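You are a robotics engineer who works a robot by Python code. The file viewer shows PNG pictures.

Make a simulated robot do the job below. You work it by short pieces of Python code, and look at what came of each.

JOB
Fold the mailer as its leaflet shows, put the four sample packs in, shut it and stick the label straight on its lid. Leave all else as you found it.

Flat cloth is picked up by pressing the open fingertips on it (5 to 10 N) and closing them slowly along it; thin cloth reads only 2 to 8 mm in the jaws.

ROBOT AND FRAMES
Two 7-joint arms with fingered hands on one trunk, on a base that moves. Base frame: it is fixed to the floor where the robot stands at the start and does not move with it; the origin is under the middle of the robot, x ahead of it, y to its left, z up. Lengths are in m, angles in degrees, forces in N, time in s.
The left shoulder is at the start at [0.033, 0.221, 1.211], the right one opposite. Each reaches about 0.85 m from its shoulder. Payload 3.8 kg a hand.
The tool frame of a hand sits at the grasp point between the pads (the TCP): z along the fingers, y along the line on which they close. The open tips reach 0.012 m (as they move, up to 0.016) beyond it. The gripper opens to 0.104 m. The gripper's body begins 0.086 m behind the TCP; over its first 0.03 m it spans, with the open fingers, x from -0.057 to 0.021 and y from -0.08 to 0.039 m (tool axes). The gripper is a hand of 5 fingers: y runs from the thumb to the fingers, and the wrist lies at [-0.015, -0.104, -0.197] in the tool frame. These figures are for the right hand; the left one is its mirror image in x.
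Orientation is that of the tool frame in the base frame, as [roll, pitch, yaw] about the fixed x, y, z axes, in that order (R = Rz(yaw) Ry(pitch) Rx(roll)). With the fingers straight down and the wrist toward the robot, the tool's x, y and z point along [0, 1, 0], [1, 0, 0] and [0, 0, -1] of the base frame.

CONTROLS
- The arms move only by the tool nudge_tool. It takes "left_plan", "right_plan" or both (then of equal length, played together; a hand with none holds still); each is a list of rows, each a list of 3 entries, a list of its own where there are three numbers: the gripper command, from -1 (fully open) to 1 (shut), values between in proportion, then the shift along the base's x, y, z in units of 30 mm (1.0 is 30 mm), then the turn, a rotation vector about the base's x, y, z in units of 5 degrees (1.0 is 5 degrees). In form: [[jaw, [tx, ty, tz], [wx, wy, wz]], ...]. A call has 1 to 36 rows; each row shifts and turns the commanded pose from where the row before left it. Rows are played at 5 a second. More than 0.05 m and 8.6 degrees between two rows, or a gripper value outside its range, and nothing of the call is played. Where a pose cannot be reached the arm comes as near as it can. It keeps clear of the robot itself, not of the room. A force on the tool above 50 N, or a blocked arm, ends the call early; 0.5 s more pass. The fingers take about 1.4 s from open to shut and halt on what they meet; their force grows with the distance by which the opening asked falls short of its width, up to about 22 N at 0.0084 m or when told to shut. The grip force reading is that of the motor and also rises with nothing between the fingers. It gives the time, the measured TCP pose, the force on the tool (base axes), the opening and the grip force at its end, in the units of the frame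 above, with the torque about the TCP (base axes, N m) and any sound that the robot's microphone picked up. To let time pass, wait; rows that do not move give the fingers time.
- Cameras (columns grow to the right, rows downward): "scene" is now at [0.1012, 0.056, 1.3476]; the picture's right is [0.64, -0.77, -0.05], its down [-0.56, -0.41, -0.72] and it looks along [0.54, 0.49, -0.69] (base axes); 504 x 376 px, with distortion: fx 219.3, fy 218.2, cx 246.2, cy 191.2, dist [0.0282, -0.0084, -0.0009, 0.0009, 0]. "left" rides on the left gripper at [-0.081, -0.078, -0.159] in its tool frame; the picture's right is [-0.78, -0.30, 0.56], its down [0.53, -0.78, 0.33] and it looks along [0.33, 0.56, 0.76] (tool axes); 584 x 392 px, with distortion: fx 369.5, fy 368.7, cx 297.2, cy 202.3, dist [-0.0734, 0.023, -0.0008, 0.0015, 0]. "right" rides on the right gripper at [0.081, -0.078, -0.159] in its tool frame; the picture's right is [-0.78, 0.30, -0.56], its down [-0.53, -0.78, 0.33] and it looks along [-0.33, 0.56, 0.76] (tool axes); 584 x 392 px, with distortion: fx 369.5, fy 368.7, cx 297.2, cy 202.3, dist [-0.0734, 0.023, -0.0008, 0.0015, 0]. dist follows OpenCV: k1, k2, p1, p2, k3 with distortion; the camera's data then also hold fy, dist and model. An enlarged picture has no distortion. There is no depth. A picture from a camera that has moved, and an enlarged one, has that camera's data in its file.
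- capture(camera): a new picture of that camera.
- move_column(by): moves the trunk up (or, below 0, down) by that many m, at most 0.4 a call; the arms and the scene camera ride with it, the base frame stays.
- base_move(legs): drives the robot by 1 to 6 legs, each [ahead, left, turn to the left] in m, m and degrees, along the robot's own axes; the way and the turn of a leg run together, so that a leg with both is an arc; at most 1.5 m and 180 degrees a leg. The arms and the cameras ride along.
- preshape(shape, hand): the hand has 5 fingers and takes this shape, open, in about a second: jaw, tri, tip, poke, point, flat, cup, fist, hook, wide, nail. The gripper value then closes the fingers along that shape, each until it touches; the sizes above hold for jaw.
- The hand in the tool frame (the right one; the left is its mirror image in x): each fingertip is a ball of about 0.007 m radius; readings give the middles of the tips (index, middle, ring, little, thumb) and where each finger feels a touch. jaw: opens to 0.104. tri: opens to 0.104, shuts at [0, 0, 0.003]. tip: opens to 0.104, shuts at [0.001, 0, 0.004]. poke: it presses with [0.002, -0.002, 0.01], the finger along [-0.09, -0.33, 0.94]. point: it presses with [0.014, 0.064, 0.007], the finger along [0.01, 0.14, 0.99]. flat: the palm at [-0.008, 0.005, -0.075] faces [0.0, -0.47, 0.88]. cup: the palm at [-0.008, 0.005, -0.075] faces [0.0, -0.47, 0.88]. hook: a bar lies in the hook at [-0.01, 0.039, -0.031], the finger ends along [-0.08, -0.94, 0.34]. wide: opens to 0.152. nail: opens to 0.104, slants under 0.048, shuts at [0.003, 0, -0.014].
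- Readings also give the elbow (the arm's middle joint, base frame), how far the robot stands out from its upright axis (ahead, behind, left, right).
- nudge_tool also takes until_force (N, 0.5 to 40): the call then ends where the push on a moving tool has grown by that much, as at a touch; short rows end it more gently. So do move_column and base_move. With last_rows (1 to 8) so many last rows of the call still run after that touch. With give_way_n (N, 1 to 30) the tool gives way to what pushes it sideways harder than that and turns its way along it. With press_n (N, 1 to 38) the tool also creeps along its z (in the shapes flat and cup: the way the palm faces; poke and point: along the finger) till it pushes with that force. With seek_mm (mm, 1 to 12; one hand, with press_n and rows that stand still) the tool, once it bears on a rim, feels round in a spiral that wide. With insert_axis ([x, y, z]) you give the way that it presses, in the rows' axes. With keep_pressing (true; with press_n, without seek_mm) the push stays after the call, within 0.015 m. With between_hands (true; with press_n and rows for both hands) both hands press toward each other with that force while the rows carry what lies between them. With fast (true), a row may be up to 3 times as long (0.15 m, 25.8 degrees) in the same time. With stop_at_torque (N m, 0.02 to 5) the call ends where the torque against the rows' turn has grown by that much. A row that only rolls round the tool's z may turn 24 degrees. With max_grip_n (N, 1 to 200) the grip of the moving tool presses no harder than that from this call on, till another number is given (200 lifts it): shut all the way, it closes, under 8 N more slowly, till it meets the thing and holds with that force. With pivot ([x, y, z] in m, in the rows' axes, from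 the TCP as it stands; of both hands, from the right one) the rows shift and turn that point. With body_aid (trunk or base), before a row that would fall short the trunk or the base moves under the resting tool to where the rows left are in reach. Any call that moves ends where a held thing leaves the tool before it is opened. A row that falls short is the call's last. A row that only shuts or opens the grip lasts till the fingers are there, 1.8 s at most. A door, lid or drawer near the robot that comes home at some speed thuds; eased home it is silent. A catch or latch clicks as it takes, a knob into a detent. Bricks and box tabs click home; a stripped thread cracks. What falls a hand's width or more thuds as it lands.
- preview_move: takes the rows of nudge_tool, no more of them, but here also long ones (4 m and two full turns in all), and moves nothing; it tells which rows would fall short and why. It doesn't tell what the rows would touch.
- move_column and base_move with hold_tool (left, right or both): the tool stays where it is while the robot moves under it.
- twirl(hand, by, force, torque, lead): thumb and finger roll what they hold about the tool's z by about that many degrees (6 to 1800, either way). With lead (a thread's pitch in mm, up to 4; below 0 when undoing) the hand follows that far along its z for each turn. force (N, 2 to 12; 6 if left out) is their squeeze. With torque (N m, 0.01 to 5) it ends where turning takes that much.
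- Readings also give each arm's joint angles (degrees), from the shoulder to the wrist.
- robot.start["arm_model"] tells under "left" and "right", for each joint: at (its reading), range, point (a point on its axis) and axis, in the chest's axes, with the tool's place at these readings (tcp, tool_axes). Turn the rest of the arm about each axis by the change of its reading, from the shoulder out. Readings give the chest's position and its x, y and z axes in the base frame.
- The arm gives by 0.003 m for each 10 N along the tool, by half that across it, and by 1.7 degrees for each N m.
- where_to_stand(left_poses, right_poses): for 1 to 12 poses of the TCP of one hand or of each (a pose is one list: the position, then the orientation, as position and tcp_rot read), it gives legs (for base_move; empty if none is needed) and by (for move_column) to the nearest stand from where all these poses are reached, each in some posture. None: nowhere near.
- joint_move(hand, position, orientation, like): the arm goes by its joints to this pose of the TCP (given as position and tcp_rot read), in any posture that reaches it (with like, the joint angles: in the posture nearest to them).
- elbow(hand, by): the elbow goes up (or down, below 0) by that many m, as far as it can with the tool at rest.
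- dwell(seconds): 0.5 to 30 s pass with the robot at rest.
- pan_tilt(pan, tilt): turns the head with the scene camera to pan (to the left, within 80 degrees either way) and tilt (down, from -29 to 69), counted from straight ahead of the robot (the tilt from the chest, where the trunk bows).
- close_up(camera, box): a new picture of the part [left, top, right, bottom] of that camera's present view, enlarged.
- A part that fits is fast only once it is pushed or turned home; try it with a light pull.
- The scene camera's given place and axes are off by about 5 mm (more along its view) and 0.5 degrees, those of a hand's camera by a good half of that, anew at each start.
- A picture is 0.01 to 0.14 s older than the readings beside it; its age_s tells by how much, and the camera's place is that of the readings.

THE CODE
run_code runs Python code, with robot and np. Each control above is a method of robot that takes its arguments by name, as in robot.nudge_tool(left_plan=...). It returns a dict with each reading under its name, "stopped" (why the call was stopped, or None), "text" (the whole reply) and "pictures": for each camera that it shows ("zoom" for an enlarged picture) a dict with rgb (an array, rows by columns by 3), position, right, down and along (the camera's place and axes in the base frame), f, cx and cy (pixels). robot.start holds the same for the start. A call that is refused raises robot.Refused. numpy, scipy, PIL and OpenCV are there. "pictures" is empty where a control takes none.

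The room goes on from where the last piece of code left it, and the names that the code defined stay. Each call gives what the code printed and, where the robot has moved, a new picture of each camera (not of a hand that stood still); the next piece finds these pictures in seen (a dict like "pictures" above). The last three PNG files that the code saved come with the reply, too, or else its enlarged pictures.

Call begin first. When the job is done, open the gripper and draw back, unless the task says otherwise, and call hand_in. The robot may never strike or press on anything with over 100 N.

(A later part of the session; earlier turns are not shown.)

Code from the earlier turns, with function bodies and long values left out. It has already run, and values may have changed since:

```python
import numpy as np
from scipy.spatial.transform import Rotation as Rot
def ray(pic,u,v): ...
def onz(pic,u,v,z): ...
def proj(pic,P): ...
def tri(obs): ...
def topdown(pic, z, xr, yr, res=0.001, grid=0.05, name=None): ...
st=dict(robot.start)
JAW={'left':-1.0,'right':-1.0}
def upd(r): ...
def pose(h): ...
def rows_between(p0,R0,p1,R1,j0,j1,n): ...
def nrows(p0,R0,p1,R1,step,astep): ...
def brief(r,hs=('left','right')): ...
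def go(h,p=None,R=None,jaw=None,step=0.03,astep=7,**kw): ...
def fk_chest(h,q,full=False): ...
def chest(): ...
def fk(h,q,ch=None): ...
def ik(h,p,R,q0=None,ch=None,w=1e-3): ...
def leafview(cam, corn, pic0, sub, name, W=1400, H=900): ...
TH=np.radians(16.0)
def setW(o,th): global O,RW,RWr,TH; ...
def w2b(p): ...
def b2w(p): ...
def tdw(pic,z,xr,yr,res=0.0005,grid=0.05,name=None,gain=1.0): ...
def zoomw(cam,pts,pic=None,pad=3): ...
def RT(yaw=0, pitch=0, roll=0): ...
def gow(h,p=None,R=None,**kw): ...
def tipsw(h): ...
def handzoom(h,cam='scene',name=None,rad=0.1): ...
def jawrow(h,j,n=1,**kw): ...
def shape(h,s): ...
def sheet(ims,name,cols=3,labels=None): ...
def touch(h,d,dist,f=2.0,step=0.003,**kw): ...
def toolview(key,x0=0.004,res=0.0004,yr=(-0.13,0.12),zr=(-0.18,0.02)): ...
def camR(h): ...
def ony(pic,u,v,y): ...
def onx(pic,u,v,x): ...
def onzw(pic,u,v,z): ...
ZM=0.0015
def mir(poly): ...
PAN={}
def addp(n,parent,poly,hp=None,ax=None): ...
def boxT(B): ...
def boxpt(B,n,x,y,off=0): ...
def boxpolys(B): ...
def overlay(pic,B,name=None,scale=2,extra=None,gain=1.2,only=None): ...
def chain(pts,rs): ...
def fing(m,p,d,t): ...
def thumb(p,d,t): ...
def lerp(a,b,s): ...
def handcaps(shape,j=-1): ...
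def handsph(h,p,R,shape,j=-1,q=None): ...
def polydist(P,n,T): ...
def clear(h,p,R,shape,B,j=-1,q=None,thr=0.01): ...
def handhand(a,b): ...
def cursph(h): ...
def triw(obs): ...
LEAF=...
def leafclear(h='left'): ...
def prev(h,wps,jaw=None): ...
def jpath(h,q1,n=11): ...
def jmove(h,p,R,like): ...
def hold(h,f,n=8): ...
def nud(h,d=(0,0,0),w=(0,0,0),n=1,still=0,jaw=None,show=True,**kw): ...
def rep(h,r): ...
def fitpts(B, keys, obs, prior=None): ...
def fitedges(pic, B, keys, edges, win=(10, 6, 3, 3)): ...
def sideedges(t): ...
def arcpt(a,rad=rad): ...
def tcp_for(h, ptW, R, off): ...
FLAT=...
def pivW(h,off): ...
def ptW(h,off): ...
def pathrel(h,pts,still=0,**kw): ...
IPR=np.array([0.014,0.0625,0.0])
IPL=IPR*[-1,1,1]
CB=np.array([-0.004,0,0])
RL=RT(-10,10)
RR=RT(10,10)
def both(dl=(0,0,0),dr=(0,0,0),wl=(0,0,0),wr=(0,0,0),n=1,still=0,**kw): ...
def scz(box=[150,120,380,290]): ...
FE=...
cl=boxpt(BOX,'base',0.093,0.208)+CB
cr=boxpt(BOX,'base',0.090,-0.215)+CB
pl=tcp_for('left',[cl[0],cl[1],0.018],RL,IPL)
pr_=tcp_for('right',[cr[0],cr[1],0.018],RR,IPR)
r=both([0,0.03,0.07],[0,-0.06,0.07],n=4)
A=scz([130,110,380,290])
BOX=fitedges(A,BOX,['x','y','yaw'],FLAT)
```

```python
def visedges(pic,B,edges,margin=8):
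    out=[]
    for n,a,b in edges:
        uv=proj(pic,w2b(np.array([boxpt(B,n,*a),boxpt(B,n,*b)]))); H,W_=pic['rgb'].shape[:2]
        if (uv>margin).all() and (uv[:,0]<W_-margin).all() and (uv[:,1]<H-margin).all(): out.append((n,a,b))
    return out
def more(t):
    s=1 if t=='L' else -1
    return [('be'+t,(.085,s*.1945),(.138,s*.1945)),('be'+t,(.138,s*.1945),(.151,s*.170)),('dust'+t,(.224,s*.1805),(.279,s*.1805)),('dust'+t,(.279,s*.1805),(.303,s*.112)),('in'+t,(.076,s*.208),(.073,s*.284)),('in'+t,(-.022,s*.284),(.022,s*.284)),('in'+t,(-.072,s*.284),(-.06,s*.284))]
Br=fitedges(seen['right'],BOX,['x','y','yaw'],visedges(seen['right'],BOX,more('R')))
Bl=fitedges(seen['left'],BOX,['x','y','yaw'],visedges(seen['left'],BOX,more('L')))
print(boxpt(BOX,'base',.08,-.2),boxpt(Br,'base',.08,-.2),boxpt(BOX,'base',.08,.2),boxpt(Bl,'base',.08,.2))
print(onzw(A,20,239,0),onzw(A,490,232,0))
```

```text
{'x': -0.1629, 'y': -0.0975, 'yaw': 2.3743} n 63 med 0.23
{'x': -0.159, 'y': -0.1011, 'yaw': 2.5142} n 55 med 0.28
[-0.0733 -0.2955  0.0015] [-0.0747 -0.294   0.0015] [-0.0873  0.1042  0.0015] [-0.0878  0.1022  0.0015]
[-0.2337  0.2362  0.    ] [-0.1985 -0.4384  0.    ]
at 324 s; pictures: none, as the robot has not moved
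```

```python
LEAFb=w2b(LEAF)
setW(w2b([-0.162,-0.0985,0]),TH+np.radians(2.1)); LEAF=b2w(LEAFb); BOX=dict(x=0,y=0,yaw=0)
CB=np.array([-0.0017,0,0])
def edgeX(y): return -0.0555-0.015*y
def clear(h,p,R,shape,B,j=-1,q=None,thr=0.01):
    P,r_,TT=handsph(h,p,R,shape,j,q); T=boxT(B); out={}
    for n in PAN:
        d=polydist(P,n,T)-r_; i=d.argmin()
        if d[i]<thr: out[n]=(round(d[i]*1000,1),tuple(int(v) for v in np.round(TT[i]*1000)))
    dx=np.maximum(EDGE(P[:,1])-P[:,0],0); dz=np.maximum(P[:,2],0); d=np.where((dx==0)&(dz==0),P[:,2],np.hypot(dx,dz))-r_; i=d.argmin()
    if d[i]<thr: out['table']=(round(d[i]*1000,1),tuple(int(v) for v in np.round(TT[i]*1000)))
    return {k:(float(v[0]),v[1]) for k,v in out.items()}
EDGE=edgeX
def plan(h,wps,off=None,step=0.02,astep=6,jaw=None):
    # wps: (point W, R[, nrows]) ; the tool point off follows straight lines
    off=np.zeros(3) if off is None else np.array(off,float)
    p0,R0=pose(h); a0=b2w(p0+R0.apply(off)); poses=[]
    for w in wps:
        a1=np.array(w[0],float); R1=R0 if w[1] is None else w[1]
        n=w[2] if len(w)>2 else nrows(a0,R0,a1,R1,step,astep); rv=(R1*R0.inv()).as_rotvec()
        for i in range(1,n+1):
            R=Rot.from_rotvec(rv*i/n)*R0; poses.append((tcp_for(h,a0+(a1-a0)*i/n,R,off),R))
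        a0,R0=a1,R1
    return poses
def torows(h,poses,jaws=None):
    p0,R0=pose(h); rows=[]
    for i,(p,R) in enumerate(poses):
        p=w2b(p); j=JAW[h] if jaws is None else jaws[i]; rows+=rows_between(p0,R0,p,R,j,j,1); p0,R0=p,R
    return rows
def run(h,poses,still=0,check=True,jaws=None,**kw):
    rows=torows(h,poses,jaws)
    if jaws is not None: JAW[h]=jaws[-1]
    rows+=[[JAW[h],[0,0,0],[0,0,0]]]*still
    for i in range(0,len(rows),36):
        if check:
            t=robot.preview_move(**{h+'_plan':rows[i:i+36]})['text'].split('\n')[0]
            if not t.startswith('every row'): print('NOT RUN:',t); raise RuntimeError(t)
        r=upd(robot.nudge_tool(**{h+'_plan':rows[i:i+36]},**kw))
        if r['stopped']: break
    rep(h,r); print('   q',st[h+'_joint angles']); return r
def mv(h,pt,R=None,off=None,still=0,step=0.025,**kw): return run(h,plan(h,[(pt,R)],off,step=step,astep=7),still=still,**kw)
def pv(h,poses):
    rows=torows(h,poses); print(len(rows),robot.preview_move(**{h+'_plan':rows[:36]})['text'].split('\n')[0])
r=upd(robot.move_column(by=-0.05)); print(b2w(st['chest position']),b2w(st['left_position']),b2w(st['right_position']),leafclear())
pv('left',plan('left',[([0.118,0,0.1],RT(-70,0.3)),([0.118,0,0.012],None)],step=0.04,astep=8))
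def bk(a,rad=0.218,off=0.009): # fingertip centre under the front wall, base turned by a about the back crease
    a=np.radians(a); return np.array([0.0785-rad*np.cos(a)-off*np.sin(a),-0.07,0.0013+rad*np.sin(a)-off*np.cos(a)])
pv('right',plan('right',[([-0.19,-0.2,0.08],RT(50,45)),([-0.19,-0.11,-0.02],RT(55,62)),(bk(-3),None)]+[(bk(a),RT(55,62-a*0.4)) for a in (15,30,45,55)],IPR,step=0.045,astep=8))
```

```text
[-0.4223  0.0315  0.4206] [0.0276 0.2672 0.0732] [ 0.027  -0.2915  0.0742] 0.155
11 every row is in reach
19 every row is in reach
at 325 s; pictures: scene, right, left
```

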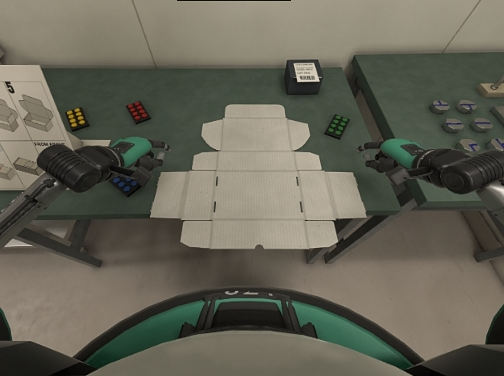

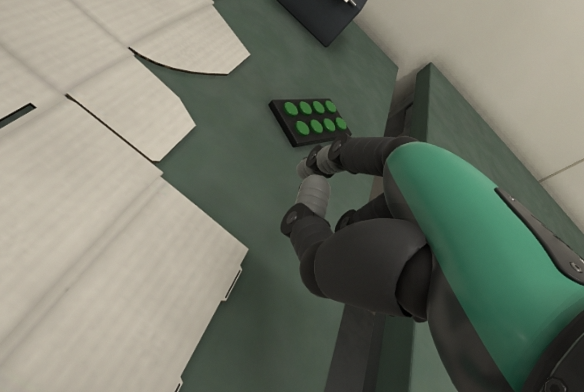

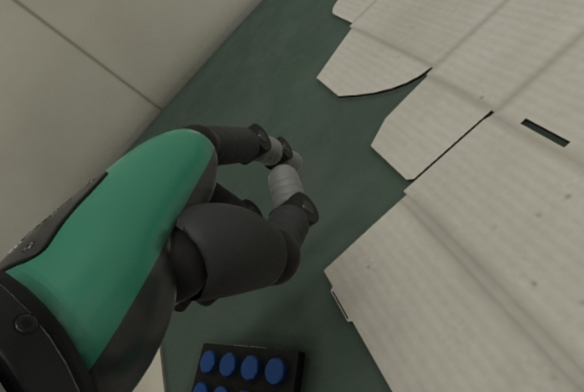

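```python
def chk(h,poses,B=None,thr=0.008,shape_=None,jaw=None,other=True):
    B=BOX if B is None else B; worst={}; q=st[h+'_joint angles']; o=cursph('left' if h=='right' else 'right'); hh=(1e9,)
    for i,(p,R) in enumerate(poses):
        q,e,ea=ik(h,w2b(p),R,q0=q); Bi=B[i] if isinstance(B,list) else B
        sh=shape_ or st[h+'_shape']; j=JAW[h] if jaw is None else jaw
        for k,v in clear(h,p,R,sh,Bi,j,q,thr).items():
            if k not in worst or v[0]<worst[k][0]: worst[k]=(v[0],v[1],i)
        if other:
            d=handhand(handsph(h,p,R,sh,j,q),o)
            if d[0]<hh[0]: hh=d+(i,)
    print('chk',len(poses),worst,'other hand',hh)
shape('left','tip')
mv('left',[0.118,0,0.10],RT(-70,0.3)); mv('left',[0.118,0,0.02])
r=touch('left',[0,0,-1],0.015,2.0,0.0015); r=hold('left',14)
PP=plan('right',[([-0.12,-0.25,0.10],RT(40,30)),([-0.19,-0.16,0.06],RT(50,55)),([-0.19,-0.12,-0.028],RT(55,65)),(bk(-4),None)],IPR)
chk('right',PP)
```

```text
left W [ 0.1183 -0.0001  0.1024] F [ 0.4 -0.4 -0.5] idx [ 0.1373 -0.0564  0.1008] th [0.0968 0.0562 0.1001] touch [] 
   q [51.1, 14.6, -46.3, 79.6, 59.8, -71.8, -28.7]
left W [ 0.1196 -0.0002  0.0177] F [-0.4 -1.2 -0.1] idx [ 0.1386 -0.0565  0.0162] th [0.0982 0.0562 0.0153] touch [] 
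   q [46.1, 12.7, -48.0, 71.0, 58.7, -62.8, -36.3]
touch stopped in row 8 (left hand): the force on the tool changed by as much as was asked; the commanded pose now lies on the row's line, as far along as the tool got W [ 0.1172 -0.0013  0.0108] F [-0.0285 -0.0959  1.5   ] tips [ 0.136  -0.0577  0.0091]
hold None [ 0.1177 -0.0024  0.0105] F [ 0.0466  0.5078 14.7   ] [[-0.0024, 0.0594, 0.0078], None, None, None, [-0.0021, -0.0646, 0.0074]] [[-0.0001, 0.0557, 0.002], [0.0091, -0.0043, -0.0473], [0.0255, -0.007, -0.0561], [0.0368, -0.0082, -0.062], [-0.0006, -0.0608, 0.0011]]
chk 27 {'front': (6.2, (11, 53, -41), 26)} other hand (214.8, [14.0, 62.0, 0.0], [-6.0, 51.0, -17.0], 0)
at 336 s; pictures: scene, left
```

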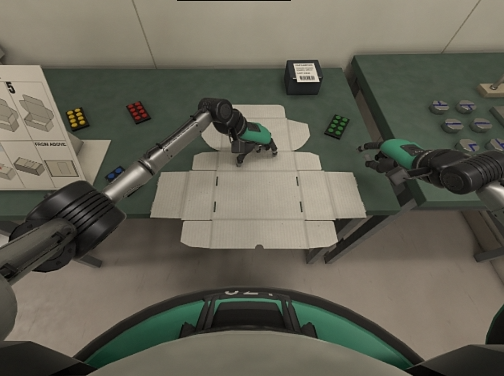

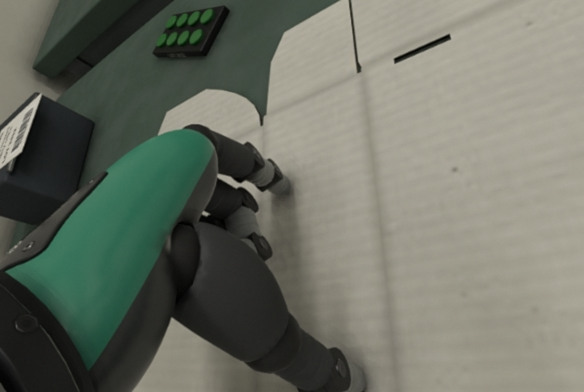

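```python
run('right',PP,still=3)
for a in (4,10,16):
    run('right',plan('right',[(bk(a),RT(55,65))],IPR,step=0.008),still=5)
```

```text
right W [-0.1406 -0.0996 -0.0785] F [-0.5  0.2 -0.4] idx [-0.1358 -0.071  -0.0211] th [-0.1609 -0.099  -0.0393] touch [] 
    right_mean force: [-0.24, 0.28, 0.1]
   q [-21.3, 9.6, 5.3, 73.1, 129.8, -80.2, -135.6]
right W [-0.145  -0.1009 -0.0507] F [ 0.7 -0.5 -0.8] idx [-0.1414 -0.0714  0.0055] th [-0.1653 -0.1002 -0.0115] touch [[-0.1572, -0.098, 0.0214], None, None, None, None] 
    right_mean force: [0.36, -0.24, -0.44]
   q [-26.9, 12.8, 3.3, 83.0, 133.9, -74.9, -133.8]
right W [-0.1414 -0.0988 -0.0249] F [-0.3  0.3 -0.8] idx [-0.1373 -0.0704  0.0311] th [-0.1618 -0.098   0.0142] touch [[-0.1535, -0.0974, 0.0461], None, None, None, None] 
    right_mean force: [-0.33, 0.22, -0.97]
   q [-29.3, 13.5, 4.1, 89.8, 133.4, -72.5, -130.3]
right W [-0.1381 -0.0989 -0.0045] F [ 0.8  0.3 -1.1] idx [-0.135  -0.0702  0.0512] th [-0.1585 -0.0982  0.0346] touch [[-0.1415, -0.0828, 0.0655], None, None, None, None] 
    right_mean force: [-0.22, 0.34, -1.45]
   q [-31.5, 13.5, 5.0, 94.9, 133.3, -70.5, -127.7]
at 352 s; pictures: scene, right
```

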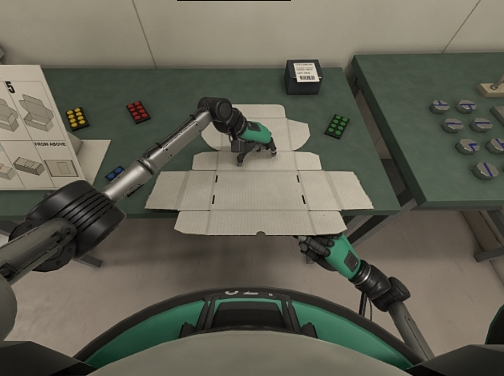

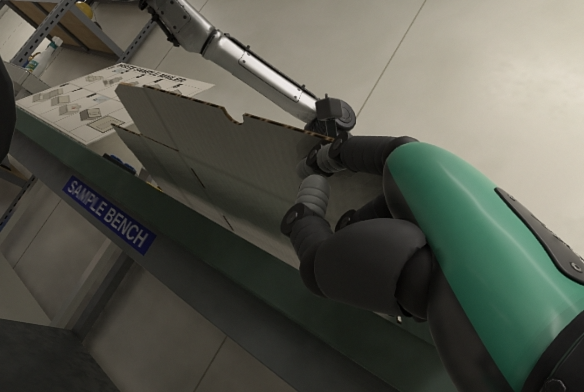

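```python
for a in (24,33,43,54):
    r=run('right',plan('right',[(bk(a),RT(55,65-(a-16)*0.5))],IPR,step=0.012),still=5)
    print('left',np.array(r['left_mean force'])@RW,r.get('left_touch'))
A=scz([130,90,380,290])
```

```text
right W [-0.1304 -0.1039  0.0269] F [-1.  -1.  -1.5] idx [-0.1234 -0.072   0.0804] th [-0.149  -0.1011  0.0668] touch [[-0.1283, -0.0846, 0.0942], None, None, None, None] 
    right_mean force: [-0.72, -0.39, -0.99]
   q [-35.0, 17.5, 5.8, 105.2, 131.2, -63.1, -120.5]
left [ 0.8935  0.0579 14.21  ] [[-0.0031, 0.0555, 0.0107], None, None, None, [-0.0031, -0.0645, 0.0079]]
right W [-0.1164 -0.1065  0.0601] F [-0.4  0.3 -1.9] idx [-0.1089 -0.0701  0.1141] th [-0.1335 -0.101   0.1004] touch [[-0.105, -0.071, 0.1211], None, None, [-0.1054, -0.1808, 0.1275], None] 
    right_mean force: [-0.25, -0.12, -1.4]
   q [-37.3, 22.4, 7.0, 115.0, 128.4, -54.7, -112.3]
left [ 1.1852 -0.154  14.29  ] [[-0.002, 0.0558, 0.0101], None, None, None, [-0.0037, -0.0642, 0.0094]]
right W [-0.0971 -0.1097  0.0941] F [-0.2 -0.3 -0.6] idx [-0.0869 -0.0696  0.1419] th [-0.1119 -0.1013  0.1348] touch [[-0.083, -0.0695, 0.1503], None, None, [-0.0815, -0.177, 0.1622], None] 
    right_mean force: [-1.06, -0.26, -0.88]
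   q [-37.4, 29.0, 8.2, 123.3, 123.2, -45.9, -100.0]
left [ 1.3881 -0.4542 14.22  ] [[-0.0022, 0.0549, 0.0104], None, None, None, [-0.0038, -0.0644, 0.0079]]
right W [-0.0697 -0.1124  0.1282] F [ 0.3 -0.7 -0.4] idx [-0.0555 -0.0684  0.1742] th [-0.0822 -0.1007  0.1688] touch [[-0.0521, -0.0683, 0.1815], None, None, [-0.0474, -0.1703, 0.193], None] 
    right_mean force: [-0.81, -0.71, -0.9]
   q [-34.5, 40.0, 8.8, 129.2, 117.8, -36.2, -84.5]
left [ 1.22   -0.2478 14.05  ] [[-0.0025, 0.0558, 0.0103], None, None, None, [-0.0044, -0.064, 0.0075]]
at 364 s; pictures: scene, right, 344_zoom.png
```

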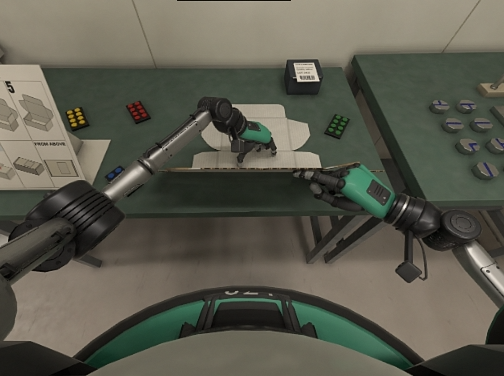

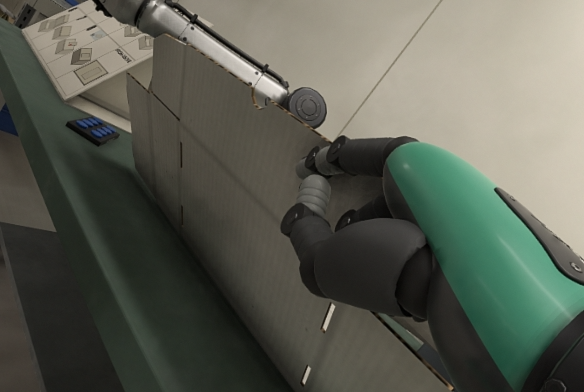

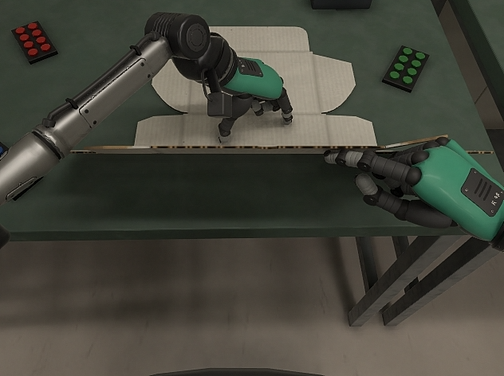

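```python
r=run('right',plan('right',[(bk(54),RT(38,46))],IPR,step=0.012),still=3)
for a in (48,42,36,30,24,18):
    r=run('right',plan('right',[(bk(a),RT(38,46+(54-a)*0.3))],IPR,step=0.012),still=4)
    if not r.get('right_touch'): print('free at',a); break
A=scz([130,90,380,290])
```

```text
right W [-0.0834 -0.1092  0.1268] F [-0.7  0.2 -0.5] idx [-0.0573 -0.0712  0.1707] th [-0.0921 -0.0944  0.1674] touch [[-0.0485, -0.0681, 0.1726], None, None, None, None] 
    right_mean force: [-0.83, -0.24, -0.68]
   q [-46.3, 34.6, 6.7, 138.6, 108.5, -17.2, -83.5]
right W [-0.0983 -0.1072  0.1101] F [-0.  -0.5 -0.5] idx [-0.0736 -0.0702  0.1565] th [-0.108  -0.0932  0.1508] touch [[-0.0704, -0.0712, 0.1635], None, None, None, None] 
    right_mean force: [-0.55, -0.26, -0.61]
   q [-48.5, 23.9, 7.0, 136.3, 112.7, -25.4, -95.3]
right W [-0.1125 -0.1058  0.0938] F [ 0.2 -0.3 -1.2] idx [-0.0882 -0.0697  0.1424] th [-0.1233 -0.0928  0.1345] touch [[-0.0845, -0.0714, 0.1506], None, None, None, None] 
    right_mean force: [-0.71, 0.01, -0.41]
   q [-49.9, 16.7, 7.4, 133.2, 116.6, -32.4, -104.6]
right W [-0.1255 -0.1056  0.0747] F [-0.7  0.  -0.2] idx [-0.1023 -0.0701  0.1243] th [-0.1372 -0.093   0.1153] touch [[-0.0996, -0.071, 0.1315], None, None, None, None] 
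    right_mean force: [-0.12, -0.07, -0.35]
   q [-50.3, 11.4, 7.6, 128.9, 119.6, -38.5, -112.2]
right W [-0.1349 -0.1048  0.051 ] F [-0.3  0.1 -0.3] idx [-0.1127 -0.0707  0.1021] th [-0.1475 -0.0932  0.0916] touch [] 
    right_mean force: [-0.21, 0.11, 0.18]
   q [-50.0, 10.9, 6.2, 123.4, 127.2, -41.5, -121.7]
free at 30
at 376 s; pictures: scene, right, 356_zoom.png
```

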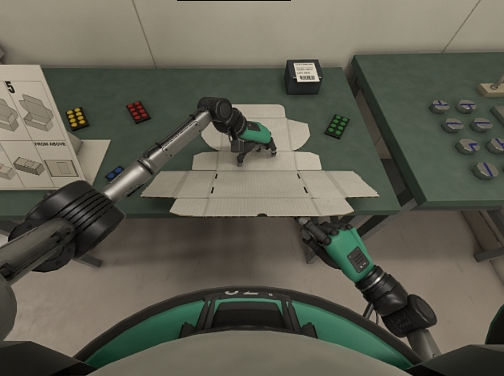

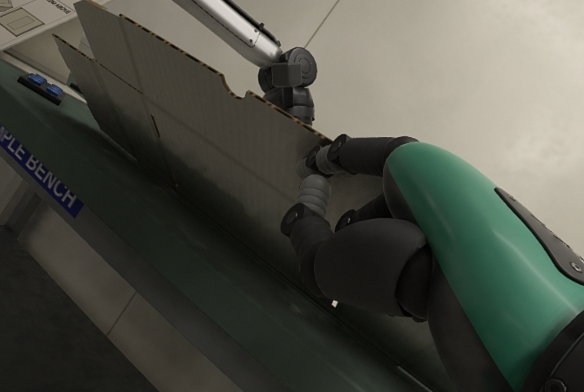

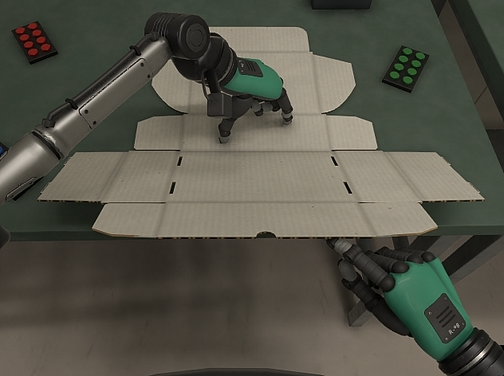

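```python
def boxT(B):
    T={}
    Rb=Rot.from_euler('z',B.get('yaw',0),degrees=True).as_matrix(); tb=np.array([B.get('x',0),B.get('y',0),B.get('z',0)],float)
    Rt=Rot.from_euler('y',B.get('tilt',0),degrees=True).as_matrix(); hp=np.array([0.0785,0,ZM])
    T['base']=(Rb@Rt,tb+Rb@(hp-Rt@hp))
    for n,p in PAN.items():
        if n=='base': continue
        a=B.get(n,0)+(B.get('tilt',0) if n=='back' else 0)
        R0,t0=T[p['parent']]; Ri=Rot.from_rotvec(p['ax']*np.radians(a)).as_matrix()
        T[n]=(R0@Ri,t0+R0@(p['hp']-Ri@p['hp']))
    return T
Bt=dict(BOX,tilt=32)
Bt=fitedges(A,Bt,['x','y','yaw'],FLAT[-3:]+[('beR',(.085,-.1945),(.138,-.1945)),('beL',(.085,.1945),(.138,.1945)),('dustR',(.279,-.1805),(.303,-.112))])
Bt=fitedges(A,Bt,['tilt','front','feR'],[('inL',(-.022,.284),(.022,.284)),('inR',(-.022,-.284),(.022,-.284)),('inL',(.076,.208),(.073,.284)),('inL',(-.076,.208),(-.073,.284)),('front',(-.1555,.02),(-.1555,.12)),('feR',(-.085,-.1945),(-.138,-.1945)),('feL',(-.085,.1945),(-.138,.1945))])
overlay(A,Bt,'a.png')
p,R=pose('left')
for a in (55,60,65,70,75): print(a,clear('left',b2w(p),R,'tip',dict(Bt,tilt=a,front=5),-1,st['left_joint angles'],0.04))
```

```text
{'x': 0.0007, 'y': -0.0007, 'yaw': 0.052} n 83 med 0.14
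{'tilt': 30.1093, 'front': 0.6464, 'feR': 2.6371} n 85 med 0.24
55 {'base': (10.3, (0, -60, 2)), 'front': (15.5, (-85, -88, -170)), 'back': (-1.8, (0, -60, 2)), 'lid': (17.3, (-6, 59, 3)), 'feL': (-11.5, (9000, 9000, 9000)), 'table': (1.2, (0, -60, 2))}
60 {'base': (9.8, (-81, -78, -159)), 'front': (-1.3, (-85, -88, -170)), 'back': (-1.8, (0, -60, 2)), 'lid': (17.3, (-6, 59, 3)), 'feL': (-23.5, (9000, 9000, 9000)), 'outL': (33.3, (9000, 9000, 9000)), 'table': (1.2, (0, -60, 2))}
65 {'base': (0.7, (-81, -78, -159)), 'front': (-18.1, (-85, -88, -170)), 'back': (-1.8, (0, -60, 2)), 'lid': (17.3, (-6, 59, 3)), 'feL': (-32.1, (9000, 9000, 9000)), 'outL': (27.1, (9000, 9000, 9000)), 'strL': (37.9, (9000, 9000, 9000)), 'table': (1.2, (0, -60, 2))}
70 {'base': (-1.8, (-81, -78, -159)), 'front': (-20.2, (-81, -78, -159)), 'back': (-1.8, (0, -60, 2)), 'lid': (17.3, (-6, 59, 3)), 'feL': (-37.4, (9000, 9000, 9000)), 'outL': (22.1, (9000, 9000, 9000)), 'strL': (37.4, (9000, 9000, 9000)), 'table': (1.2, (0, -60, 2))}
75 {'base': (3.9, (-81, -78, -159)), 'front': (-11.5, (9000, 9000, 9000)), 'back': (-1.8, (0, -60, 2)), 'lid': (17.3, (-6, 59, 3)), 'feL': (-33.4, (9000, 9000, 9000)), 'outL': (18.3, (9000, 9000, 9000)), 'strL': (38.2, (9000, 9000, 9000)), 'table': (1.2, (0, -60, 2))}
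at 376 s; pictures: a.png
```

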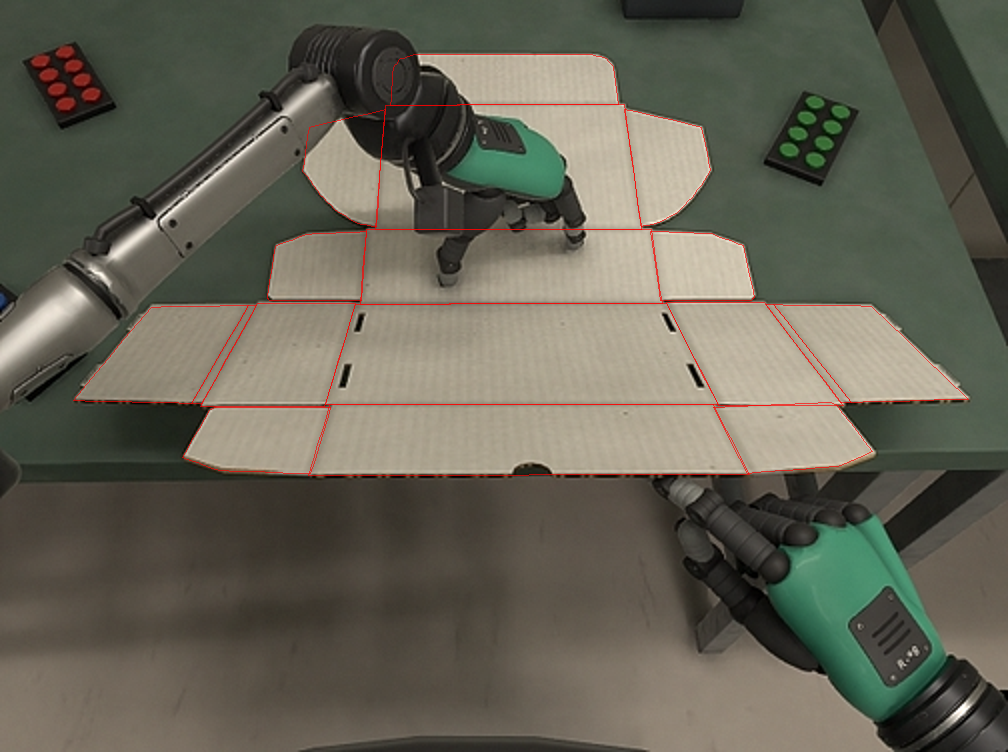

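```python
PP=plan('right',[([-0.16,-0.13,0.07],RT(45,45)),([-0.17,-0.27,0.08],RT(45,35)),([-0.15,-0.30,0.20],RT(30,20))],IPR); chk('right',PP,Bt); run('right',PP)
r=nud('left',[0,0,0.012],n=4); r=nud('left',[0,0,0.03],n=3)
A=scz([130,90,380,290])
```

```text
chk 20 {} other hand (171.5, [14.0, 62.0, 0.0], [-81.0, -78.0, -159.0], 0)
right W [-0.1942 -0.3403  0.178 ] F [-0.2 -1.   0.1] idx [-0.1488 -0.2987  0.1997] th [-0.1854 -0.3158  0.2136] touch [] 
   q [-52.2, 12.2, 66.4, 140.6, 103.6, -71.9, -55.8]
left W [ 0.1167 -0.0001  0.015 ] F [-0.3 -0.5  0.2] idx [ 0.1321 -0.0451  0.0098] th [0.0964 0.0549 0.013 ] touch [] 
left W [ 0.1151 -0.0007  0.0459] F [-0.5  0.6 -0.5] idx [ 0.1348 -0.0551  0.0439] th [0.0951 0.0551 0.0436] touch []
at 385 s; pictures: scene, right, left, 362_zoom.png
```

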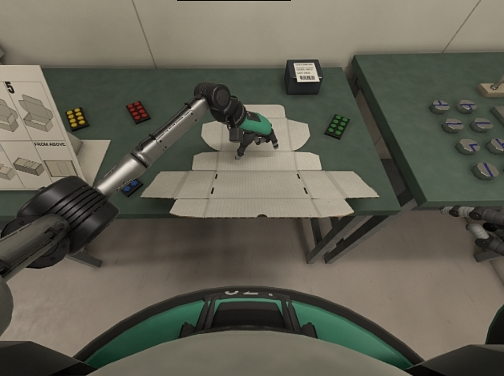

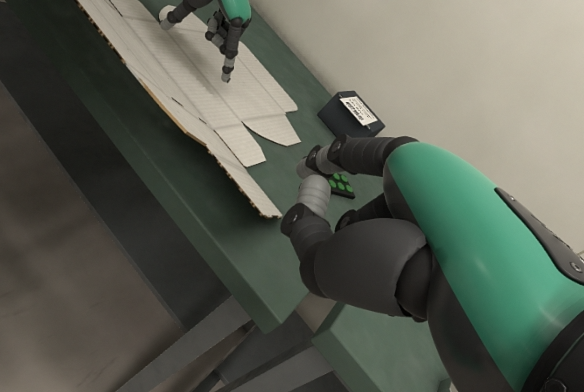

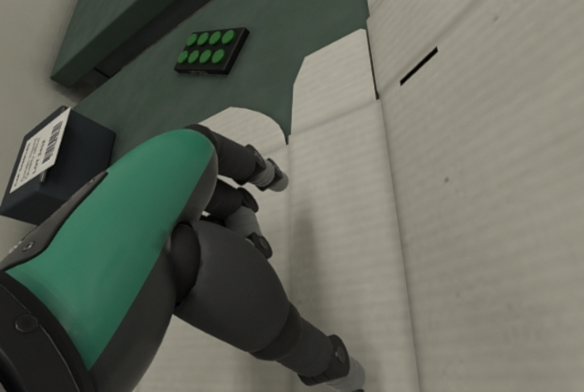

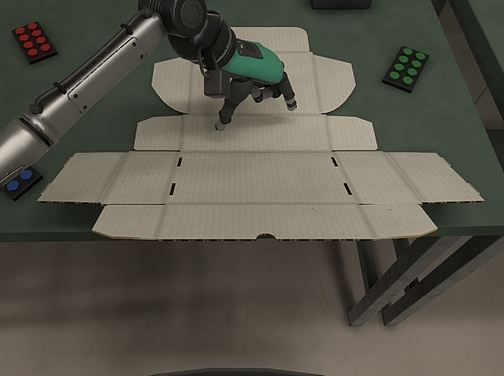

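```python
r=nud('left',[-0.03,0.01,0.08],n=4)
shape('left','poke'); PKR=np.array([0.002,0.001,0.0033]); PKL=PKR*[-1,1,1]
RLh=RT(-40,12)
def onbase(a,x=0.018,y=0.0): return boxpt(dict(BOX,tilt=a),'base',x,y,0.0013+0.007)
P1_=plan('left',[(onbase(30)+[0,0,0.07],RLh),(onbase(30)+[0,0,0.01],RLh)],PKL); chk('left',P1_,Bt)
for a in (30,20,10,0): print(a,clear('left',tcp_for('left',onbase(a),RLh,PKL),RLh,'poke',dict(BOX,tilt=a,back=30-a),thr=0.02))
run('left',P1_)
run('left',plan('left',[(onbase(a),RLh) for a in (30,22,15,8,3)],PKL,step=0.004))
r=touch('left',[0,0,-1],0.012,3.0,0.001); r=hold('left',14)
A=scz([130,40,380,260])
```

```text
left W [0.0876 0.0097 0.128 ] F [0.  0.7 0.8] idx [ 0.1071 -0.0447  0.1258] th [0.0676 0.0657 0.1259] touch [] 
chk 9 {'base': (7.7, (-2, 1, 3), 8)} other hand (282.6, [-81.0, -78.0, -159.0], [14.0, 62.0, 0.0], 8)
30 {'base': (-0.5, (-2, 1, 3))}
20 {'base': (-0.5, (-2, 1, 3))}
10 {'base': (-0.5, (-2, 1, 3)), 'table': (12.9, (-2, 1, 3))}
0 {'base': (-0.5, (-2, 1, 3)), 'table': (2.5, (-2, 1, 3))}
left W [0.0298 0.0031 0.0492] F [ 0.3 -0.2  0. ] idx [0.0291 0.0015 0.046 ] th [0.0167 0.0055 0.0888] touch [] 
   q [21.4, 24.6, -46.4, 112.4, 18.6, -56.9, 14.7]
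left W [ 0.0185 -0.0008  0.0154] F [ 0.1 -0.6 -0.1] idx [ 0.0178 -0.0025  0.0122] th [0.0057 0.0019 0.0551] touch [] 
   q [18.2, 24.5, -47.6, 109.8, 16.2, -52.0, 15.0]
touch stopped in row 7 (left hand): the force on the tool changed by as much as was asked; the commanded pose now lies on the row's line, as far along as the tool got W [0.0182 0.0004 0.0133] F [0.8419 0.3757 2.1   ] tips [ 0.0174 -0.0012  0.0101]
hold None [0.0186 0.0004 0.0129] F [ 1.2177 -0.4662 13.5   ] [[-0.0038, 0.0024, 0.0103], None, None, None, None] [[-0.0022, 0.0009, 0.0015], [0.0089, -0.0045, -0.0466], [0.0252, -0.0077, -0.0556], [0.0364, -0.0094, -0.0607], [-0.0064, -0.0031, -0.0412]]
at 399 s; pictures: scene, left, 372_zoom.png
```

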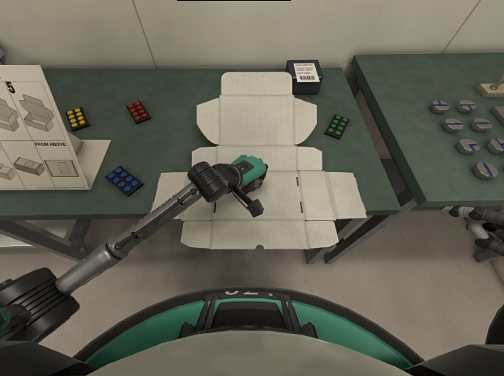

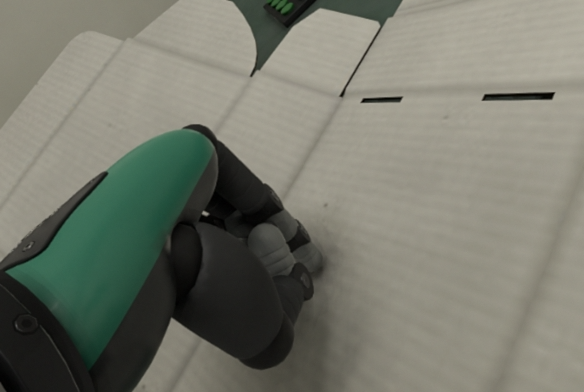

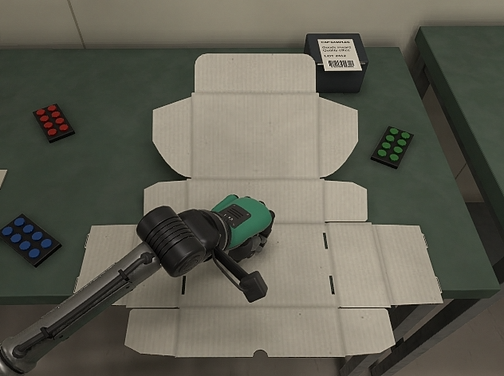

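```python
def lidedges(): 
    E=[('tuck',(.381,-.08),(.381,.08))]
    for s,t in ((1,'L'),(-1,'R')): E+=[('dust'+t,(.224,s*.1805),(.279,s*.1805)),('dust'+t,(.279,s*.1805),(.303,s*.112)),('be'+t,(.1,s*.1945),(.138,s*.1945)),('be'+t,(.138,s*.1945),(.151,s*.170))]
    return E
BOX=dict(x=0,y=0,yaw=0,back=30)
BOX=fitedges(A,BOX,['x','y','yaw'],sideedges('R')+[('inL',(.076,.208),(.073,.284)),('front',(-.1555,-.02),(-.1555,-.12)),('front',(-.1555,.02),(-.1555,.12))])
BOX=fitedges(A,BOX,['back','lid'],lidedges()); overlay(A,BOX,'a.png')
HK=np.array([-0.011,0.037,-0.011])
def hookpose(a,r=0.283,y=-0.083,lid=0):
    Bq=dict(BOX,back=a,lid=lid,tuck=0); return boxpt(Bq,'tuck',0.0785+r,y,-0.0095)+CB,Bq
def hookR(a): s=(a-30)/80; return RT(22*s,12-12*s)
for a in (30,50,70,90,108):
    pt,Bq=hookpose(a,lid=10 if a>40 else 0); R=hookR(a); p=tcp_for('right',pt,R,HK); q,e,ea=ik('right',w2b(p),R,q0=[40,20,-20,90,20,-70,10])
    print(a,pt,q.round(),round(e,1),clear('right',p,R,'hook',Bq,q=q),handhand(handsph('right',p,R,'hook',-1,q),cursph('left'))[0])
```

```text
{'x': 0.0, 'y': -0.0005, 'yaw': 0.0397} n 97 med 0.24
{'back': 29.9665, 'lid': -2.036} n 106 med 0.22
30 [ 0.3267 -0.0833  0.1348] [ 50.   4. -27.  63.   3. -59.  25.] 0.0 {'tuck': (-7.9, (-29, 50, -23))} 143.1
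50 [ 0.2377 -0.0833  0.2341] [ 45.  12. -25.  95.  12. -84.  21.] 0.0 {'tuck': (-7.9, (8, 33, -15))} 176.1
70 [ 0.1484 -0.0834  0.2751] [  42.   17.  -23.  115.   21. -100.   21.] 0.0 {'tuck': (-8.2, (8, 33, -15))} 199.3
90 [ 0.0506 -0.0835  0.283 ] [  36.   21.  -20.  134.   29. -112.   24.] 0.0 {'tuck': (-8.0, (8, 33, -15))} 172.2
108 [-0.0352 -0.0835  0.2611] [  34.   32.  -22.  144.   45. -115.   34.] 5.5 {'tuck': (-8.4, (8, 33, -15))} 123.9
at 399 s; pictures: a.png
```

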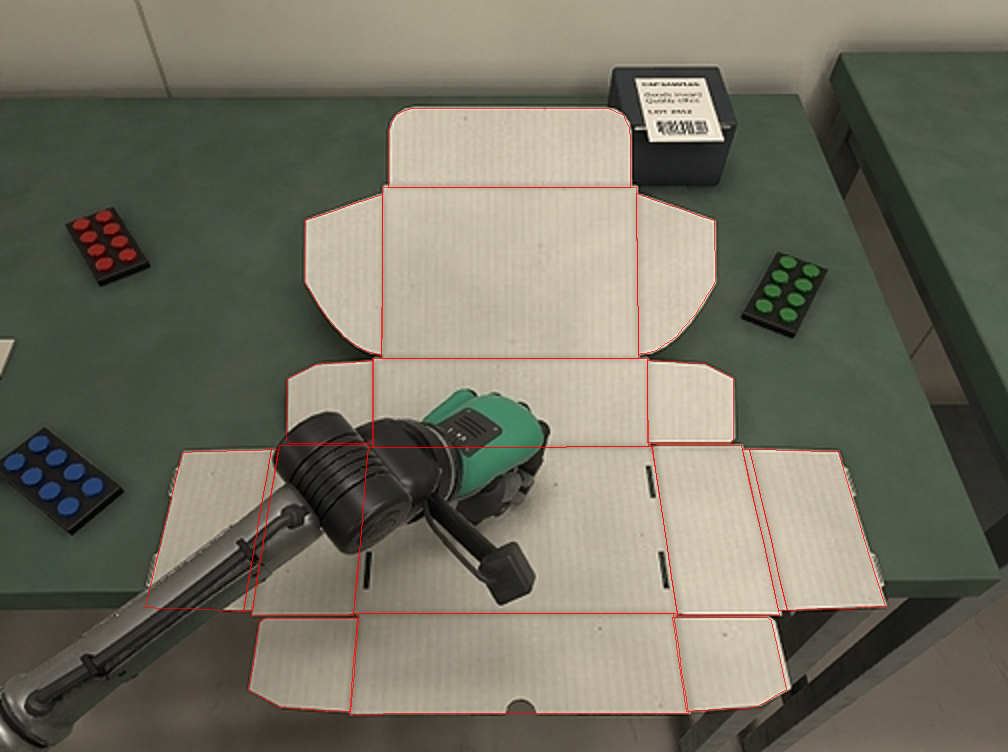

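```python
HK=np.array([0.008,0.033,-0.015])
def hookpose(a,r=0.286,y=-0.066,lid=0,off=-0.0088):
    Bq=dict(BOX,back=a,lid=lid,tuck=0); return boxpt(Bq,'tuck',0.0785+r,y,off)+CB,Bq
for a,R in ((30,RT(0,25)),(30,RT(0,35)),(50,RT(5,30)),(70,RT(12,28)),(90,RT(22,28)),(108,RT(30,28)),(108,RT(35,15))):
    pt,Bq=hookpose(a,lid=10 if a>40 else -2); p=tcp_for('right',pt,R,HK); q,e,ea=ik('right',w2b(p),R,q0=[20,50,-10,110,50,-60,0])
    print(a,pt,q.round(),round(e,1),clear('right',p,R,'hook',Bq,q=q),handhand(handsph('right',p,R,'hook',-1,q),cursph('left'))[0],b2w(fk('right',q)[2][5]))
print(st['right_joint angles'])
```

```text
30 [ 0.3322 -0.0663  0.1304] [ 44.   5. -26.  65.  -8. -43.  32.] 0.0 {'tuck': (-7.1, (8, 52, -22))} 125.4 [ 0.1306 -0.0894  0.2375]
30 [ 0.3322 -0.0663  0.1304] [ 37.  -2. -15.  66. -24. -29.  32.] 0.0 {'tuck': (-8.2, (8, 52, -22))} 93.8 [ 0.1151 -0.0894  0.2009]
50 [ 0.2386 -0.0663  0.237 ] [ 32.  15. -25. 103.  -1. -60.  27.] 0.0 {'tuck': (-1.5, (8, 33, -15))} 148.9 [ 0.0312 -0.1076  0.3262]
70 [ 0.1483 -0.0664  0.2781] [ 27.  25. -24. 125.  11. -71.  26.] 0.0 {'tuck': (-1.7, (8, 33, -15))} 160.4 [-0.0494 -0.132   0.3745]
90 [ 0.0493 -0.0665  0.2859] [ 13.  36. -15. 143.  24. -70.  24.] 0.0 {'tuck': (-1.7, (8, 33, -15))} 166.6 [-0.1339 -0.1654  0.3823]
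108 [-0.0372 -0.0665  0.2634] [ -1.  30.   4. 144.  58. -72.  -4.] 17.9 {'tuck': (-1.5, (8, 33, -15))} 126.5 [-0.1421 -0.2289  0.3672]
108 [-0.0372 -0.0665  0.2634] [ 14.  32.  -5. 144.  53. -92.   8.] 9.1 {'tuck': (-1.5, (8, 33, -15))} 126.5 [-0.1338 -0.1974  0.4157]
[-52.2, 12.2, 66.3, 140.5, 103.6, -71.8, -55.9]
at 399 s; pictures: none, as the robot has not moved
```

```python
def hookR(a): s=(a-30)/55; return RT(20*s,2+22*s)
for a in (30,45,60,75,88):
    pt,Bq=hookpose(a,lid=8 if a>40 else -2); R=hookR(a); p=tcp_for('right',pt,R,HK); q,e,ea=ik('right',w2b(p),R,q0=[20,50,-10,110,50,-60,0])
    print(a,pt,q.round(),round(e,1),clear('right',p,R,'hook',Bq,q=q))
pt0,_=hookpose(30,lid=-2)
q1,e,ea=ik('right',w2b([0.0,-0.25,0.24]),RT(15,15),q0=[15,45,-15,125,20,-70,15]); print(q1,e); jpath('right',q1,6)
```

```text
30 [ 0.3322 -0.0663  0.1304] [ 62.   4. -34.  47.  16. -62.  24.] 0.0 {'tuck': (-2.6, (-30, 31, -16))}
45 [ 0.2642 -0.0663  0.2175] [ 52.  15. -32.  85.  18. -77.  25.] 0.0 {'tuck': (-1.4, (8, 33, -15))}
60 [ 0.2019 -0.0663  0.2586] [ 44.  23. -29. 106.  21. -81.  24.] 0.0 {'tuck': (-1.6, (8, 33, -15))}
75 [ 0.1311 -0.0664  0.2822] [ 34.  30. -24. 125.  24. -80.  25.] 0.0 {'tuck': (-1.7, (8, 33, -15))}
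88 [ 0.0665 -0.0664  0.2872] [ 20.  36. -18. 139.  26. -74.  25.] 0.0 {'tuck': (-1.7, (8, 33, -15))}
[ -2.5643  36.7047  22.303  140.5763  49.6994 -81.8824   4.9271] 0.002164707750714505
0.0 [-0.195  -0.3399  0.1781] elb [-0.61   -0.278   0.2533] leaf 0.796 minz 0.192 other 283.0
0.2 [-0.1526 -0.3133  0.1722] elb [-0.5697 -0.2996  0.2194] leaf 0.760 minz 0.174 other 255.0
0.4 [-0.111  -0.2899  0.1764] elb [-0.5241 -0.3199  0.1957] leaf 0.729 minz 0.151 other 238.2
0.6 [-0.0713 -0.271   0.1895] elb [-0.4761 -0.339   0.183 ] leaf 0.706 minz 0.138 other 232.0
0.8 [-0.0341 -0.2575  0.2108] elb [-0.4283 -0.3568  0.1811] leaf 0.691 minz 0.136 other 229.1
1.0 [ 0.   -0.25  0.24] elb [-0.3832 -0.3735  0.1894] leaf 0.686 minz 0.144 other 246.2
at 399 s; pictures: none, as the robot has not moved
```

```python
shape('right','hook')
PP=plan('right',[([0.05,-0.25,0.26],RT(15,10)),([0.355,-0.066,0.21],RT(0,2))],HK,step=0.035); chk('right',PP); run('right',PP)
PP=plan('right',[([0.360,-0.066,0.16],RT(0,2)),([0.360,-0.066,0.128],RT(0,2)),([0.338,-0.066,0.122],RT(0,2))],HK,step=0.012); chk('right',PP,thr=0.015)
print(st['right_fingertips'])
robot.close_up(camera='right',box=[120,60,480,330]);
```

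```text
chk 18 {} other hand (238.1, [49.0, 48.0, -42.0], [-8.0, 26.0, -80.0], 9)
right W [ 0.3226 -0.0731  0.1953] F [-0.2 -0.  -0.1] idx [ 0.3559 -0.0645  0.2126] th [ 0.3707 -0.0227  0.2386] touch [] 
   q [74.9, 4.0, -40.3, 40.6, 24.9, -65.9, 23.5]
chk 10 {'tuck': (-2.4, (47, 44, -45), 9)} other hand (179.5, [9000.0, 9000.0, 9000.0], [-81.0, -78.0, -159.0], 9)
[[0.0085, 0.0338, -0.0163], [-0.0108, 0.0369, -0.0096], [-0.0277, 0.0316, -0.0148], [-0.0464, 0.0203, -0.0298], [0.0502, 0.0496, -0.0419]]
at 406 s; pictures: scene, right, 377_zoom.png
```

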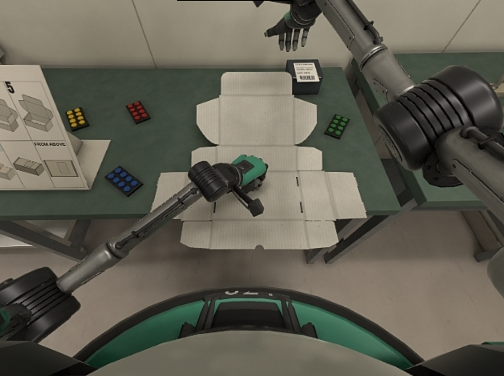

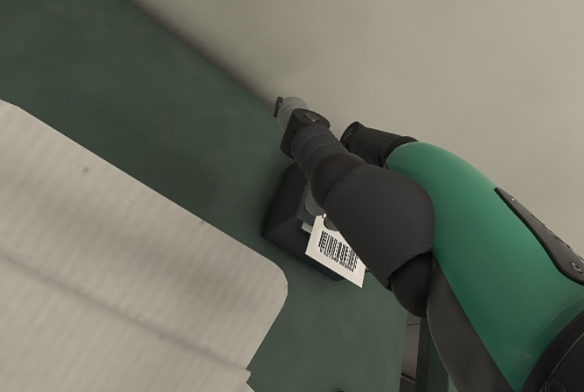

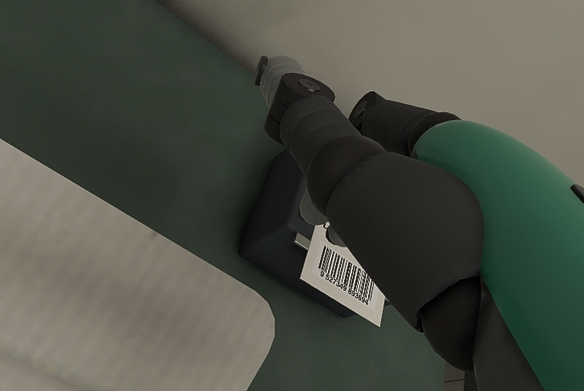

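```python
PP=plan('right',[([0.360,-0.066,0.16],RT(0,2)),([0.360,-0.066,0.128],RT(0,2)),([0.334,-0.066,0.127],RT(0,2))],HK,step=0.012)
run('right',PP,still=2)
def hookto(angs,lids):
    return run('right',plan('right',[(hookpose(a,lid=l)[0],hookR(a)) for a,l in zip(angs,lids)],HK,step=0.012),still=4)
hookto([33,38,44],[0,3,6]); hookto([52,60],[8,8])
A=scz([130,0,380,260]); B1=fitedges(A,dict(BOX,back=60,lid=8),['back','lid'],lidedges()); overlay(A,B1,'a.png');
```

```text
right W [ 0.3002 -0.0744  0.1094] F [2.  0.7 1.5] idx [ 0.3334 -0.066   0.1269] th [ 0.3482 -0.0254  0.1535] touch [[0.345, -0.0652, 0.144], None, None, None, [0.3439, -0.0254, 0.1474]] 
    right_mean force: [0.84, 0.28, 0.84]
   q [63.8, 6.8, -41.2, 47.7, 21.1, -61.0, 27.7]
right W [ 0.2424 -0.0769  0.1915] F [ 0.9 -0.2 -0.7] idx [ 0.2724 -0.0653  0.2119] th [ 0.2799 -0.0241  0.2399] touch [[0.2679, -0.0659, 0.2167], None, None, None, None] 
    right_mean force: [0.23, 0.39, -0.2]
   q [56.6, 19.7, -40.1, 81.7, 23.7, -74.0, 30.4]
right W [ 0.1767 -0.0808  0.2381] F [0.8 0.2 0.2] idx [ 0.2023 -0.0678  0.2625] th [ 0.2024 -0.0254  0.2909] touch [[0.1959, -0.0669, 0.2647], None, None, None, None] 
    right_mean force: [0.42, 0.37, -0.69]
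   q [49.5, 30.3, -36.9, 106.1, 27.1, -77.5, 31.8]
{'back': 60.746, 'lid': 4.1147} n 104 med 0.25
at 416 s; pictures: scene, right, a.png
```

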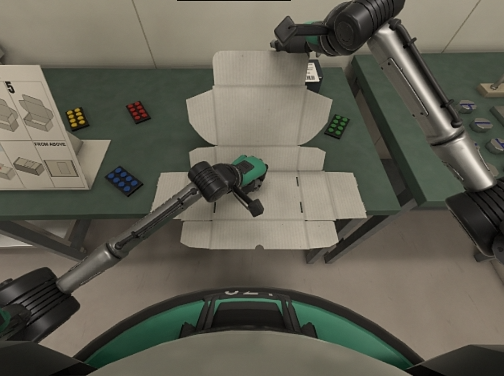

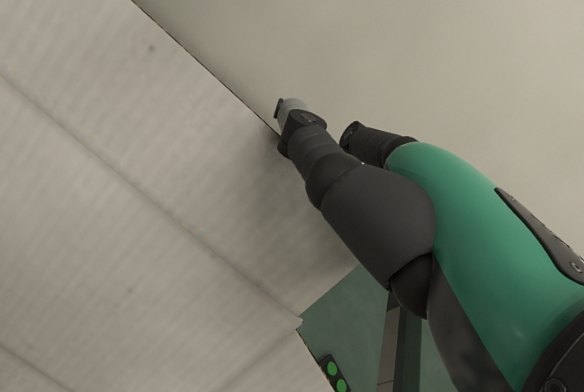

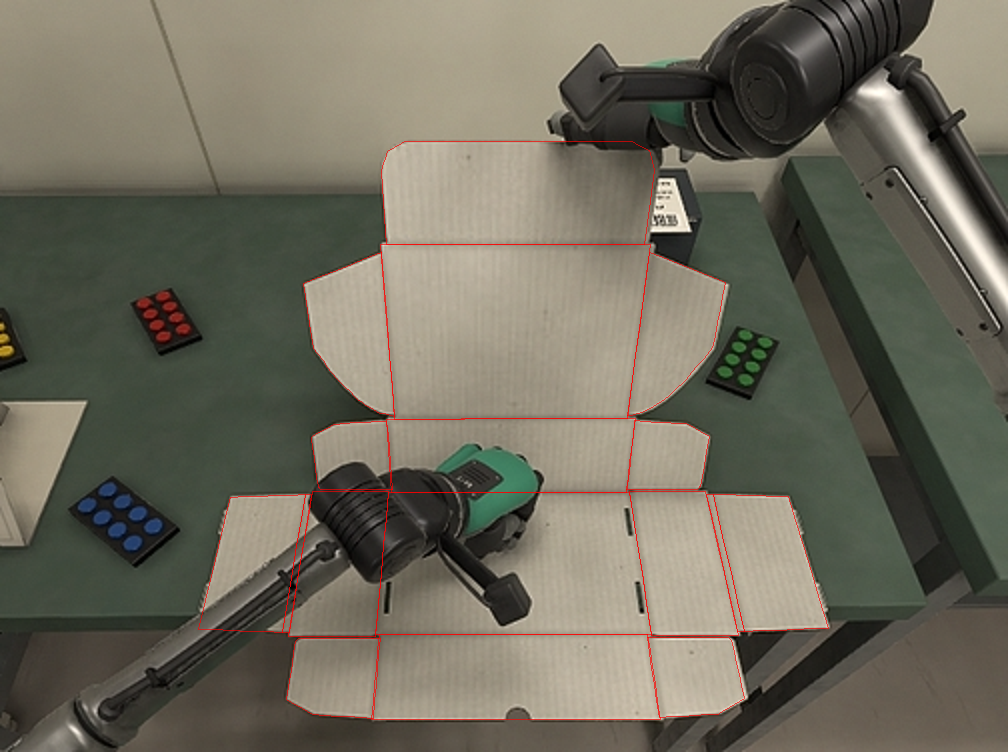

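```python
r=upd(robot.move_column(by=0.12,hold_tool='both')); rep('left',r); rep('right',r); print(b2w(st['chest position']),r.get('left_still pressing with'))
r=hold('left',14,n=5)
def hookR(a): s=(a-30)/55; return RT(20*min(s,1.3),2+22*min(s,1))
hookto([68,76,84,90],[5,5,5,5])
r=upd(robot.pan_tilt(pan=0,tilt=50))
A=scz([120,20,390,290]); B1=fitedges(A,dict(BOX,back=90,lid=5),['back','lid'],lidedges()); overlay(A,B1,'a.png');
```

```text
left W [ 0.0186 -0.0004  0.0116] F [ 0.3  0.3 15. ] idx [0.0085 0.0026 0.0116] th [0.0057 0.0027 0.0512] touch [[0.0092, -0.0017, 0.0033], None, None, None, None] 
right W [ 0.1759 -0.0813  0.2373] F [ 1.4 -0.7 -0.1] idx [ 0.2031 -0.0674  0.2609] th [ 0.2016 -0.0259  0.2901] touch [[0.197, -0.0682, 0.2632], None, None, None, None] 
[-0.4423  0.03    0.5424] 14
hold None [ 0.019  -0.0007  0.0114] F [-0.6398 -0.7488 13.9   ] [[-0.0069, -0.0079, 0.007], None, None, None, None] [[-0.0041, -0.0095, -0.0021], [0.0089, -0.0045, -0.0466], [0.0252, -0.0077, -0.0556], [0.0364, -0.0094, -0.0607], [-0.0064, -0.0031, -0.0412]]
right W [ 0.0482 -0.0811  0.261 ] F [0.4 0.9 0.1] idx [ 0.0675 -0.0653  0.2889] th [ 0.0543 -0.0254  0.3192] touch [[0.0605, -0.0653, 0.2879], None, None, None, None] 
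    right_mean force: [0.35, 0.36, -0.15]
   q [14.4, 49.2, -35.6, 127.7, 14.9, -49.8, 39.0]
{'back': 83.4924, 'lid': 12.2133} n 99 med 0.32
at 424 s; pictures: scene, right, a.png
```

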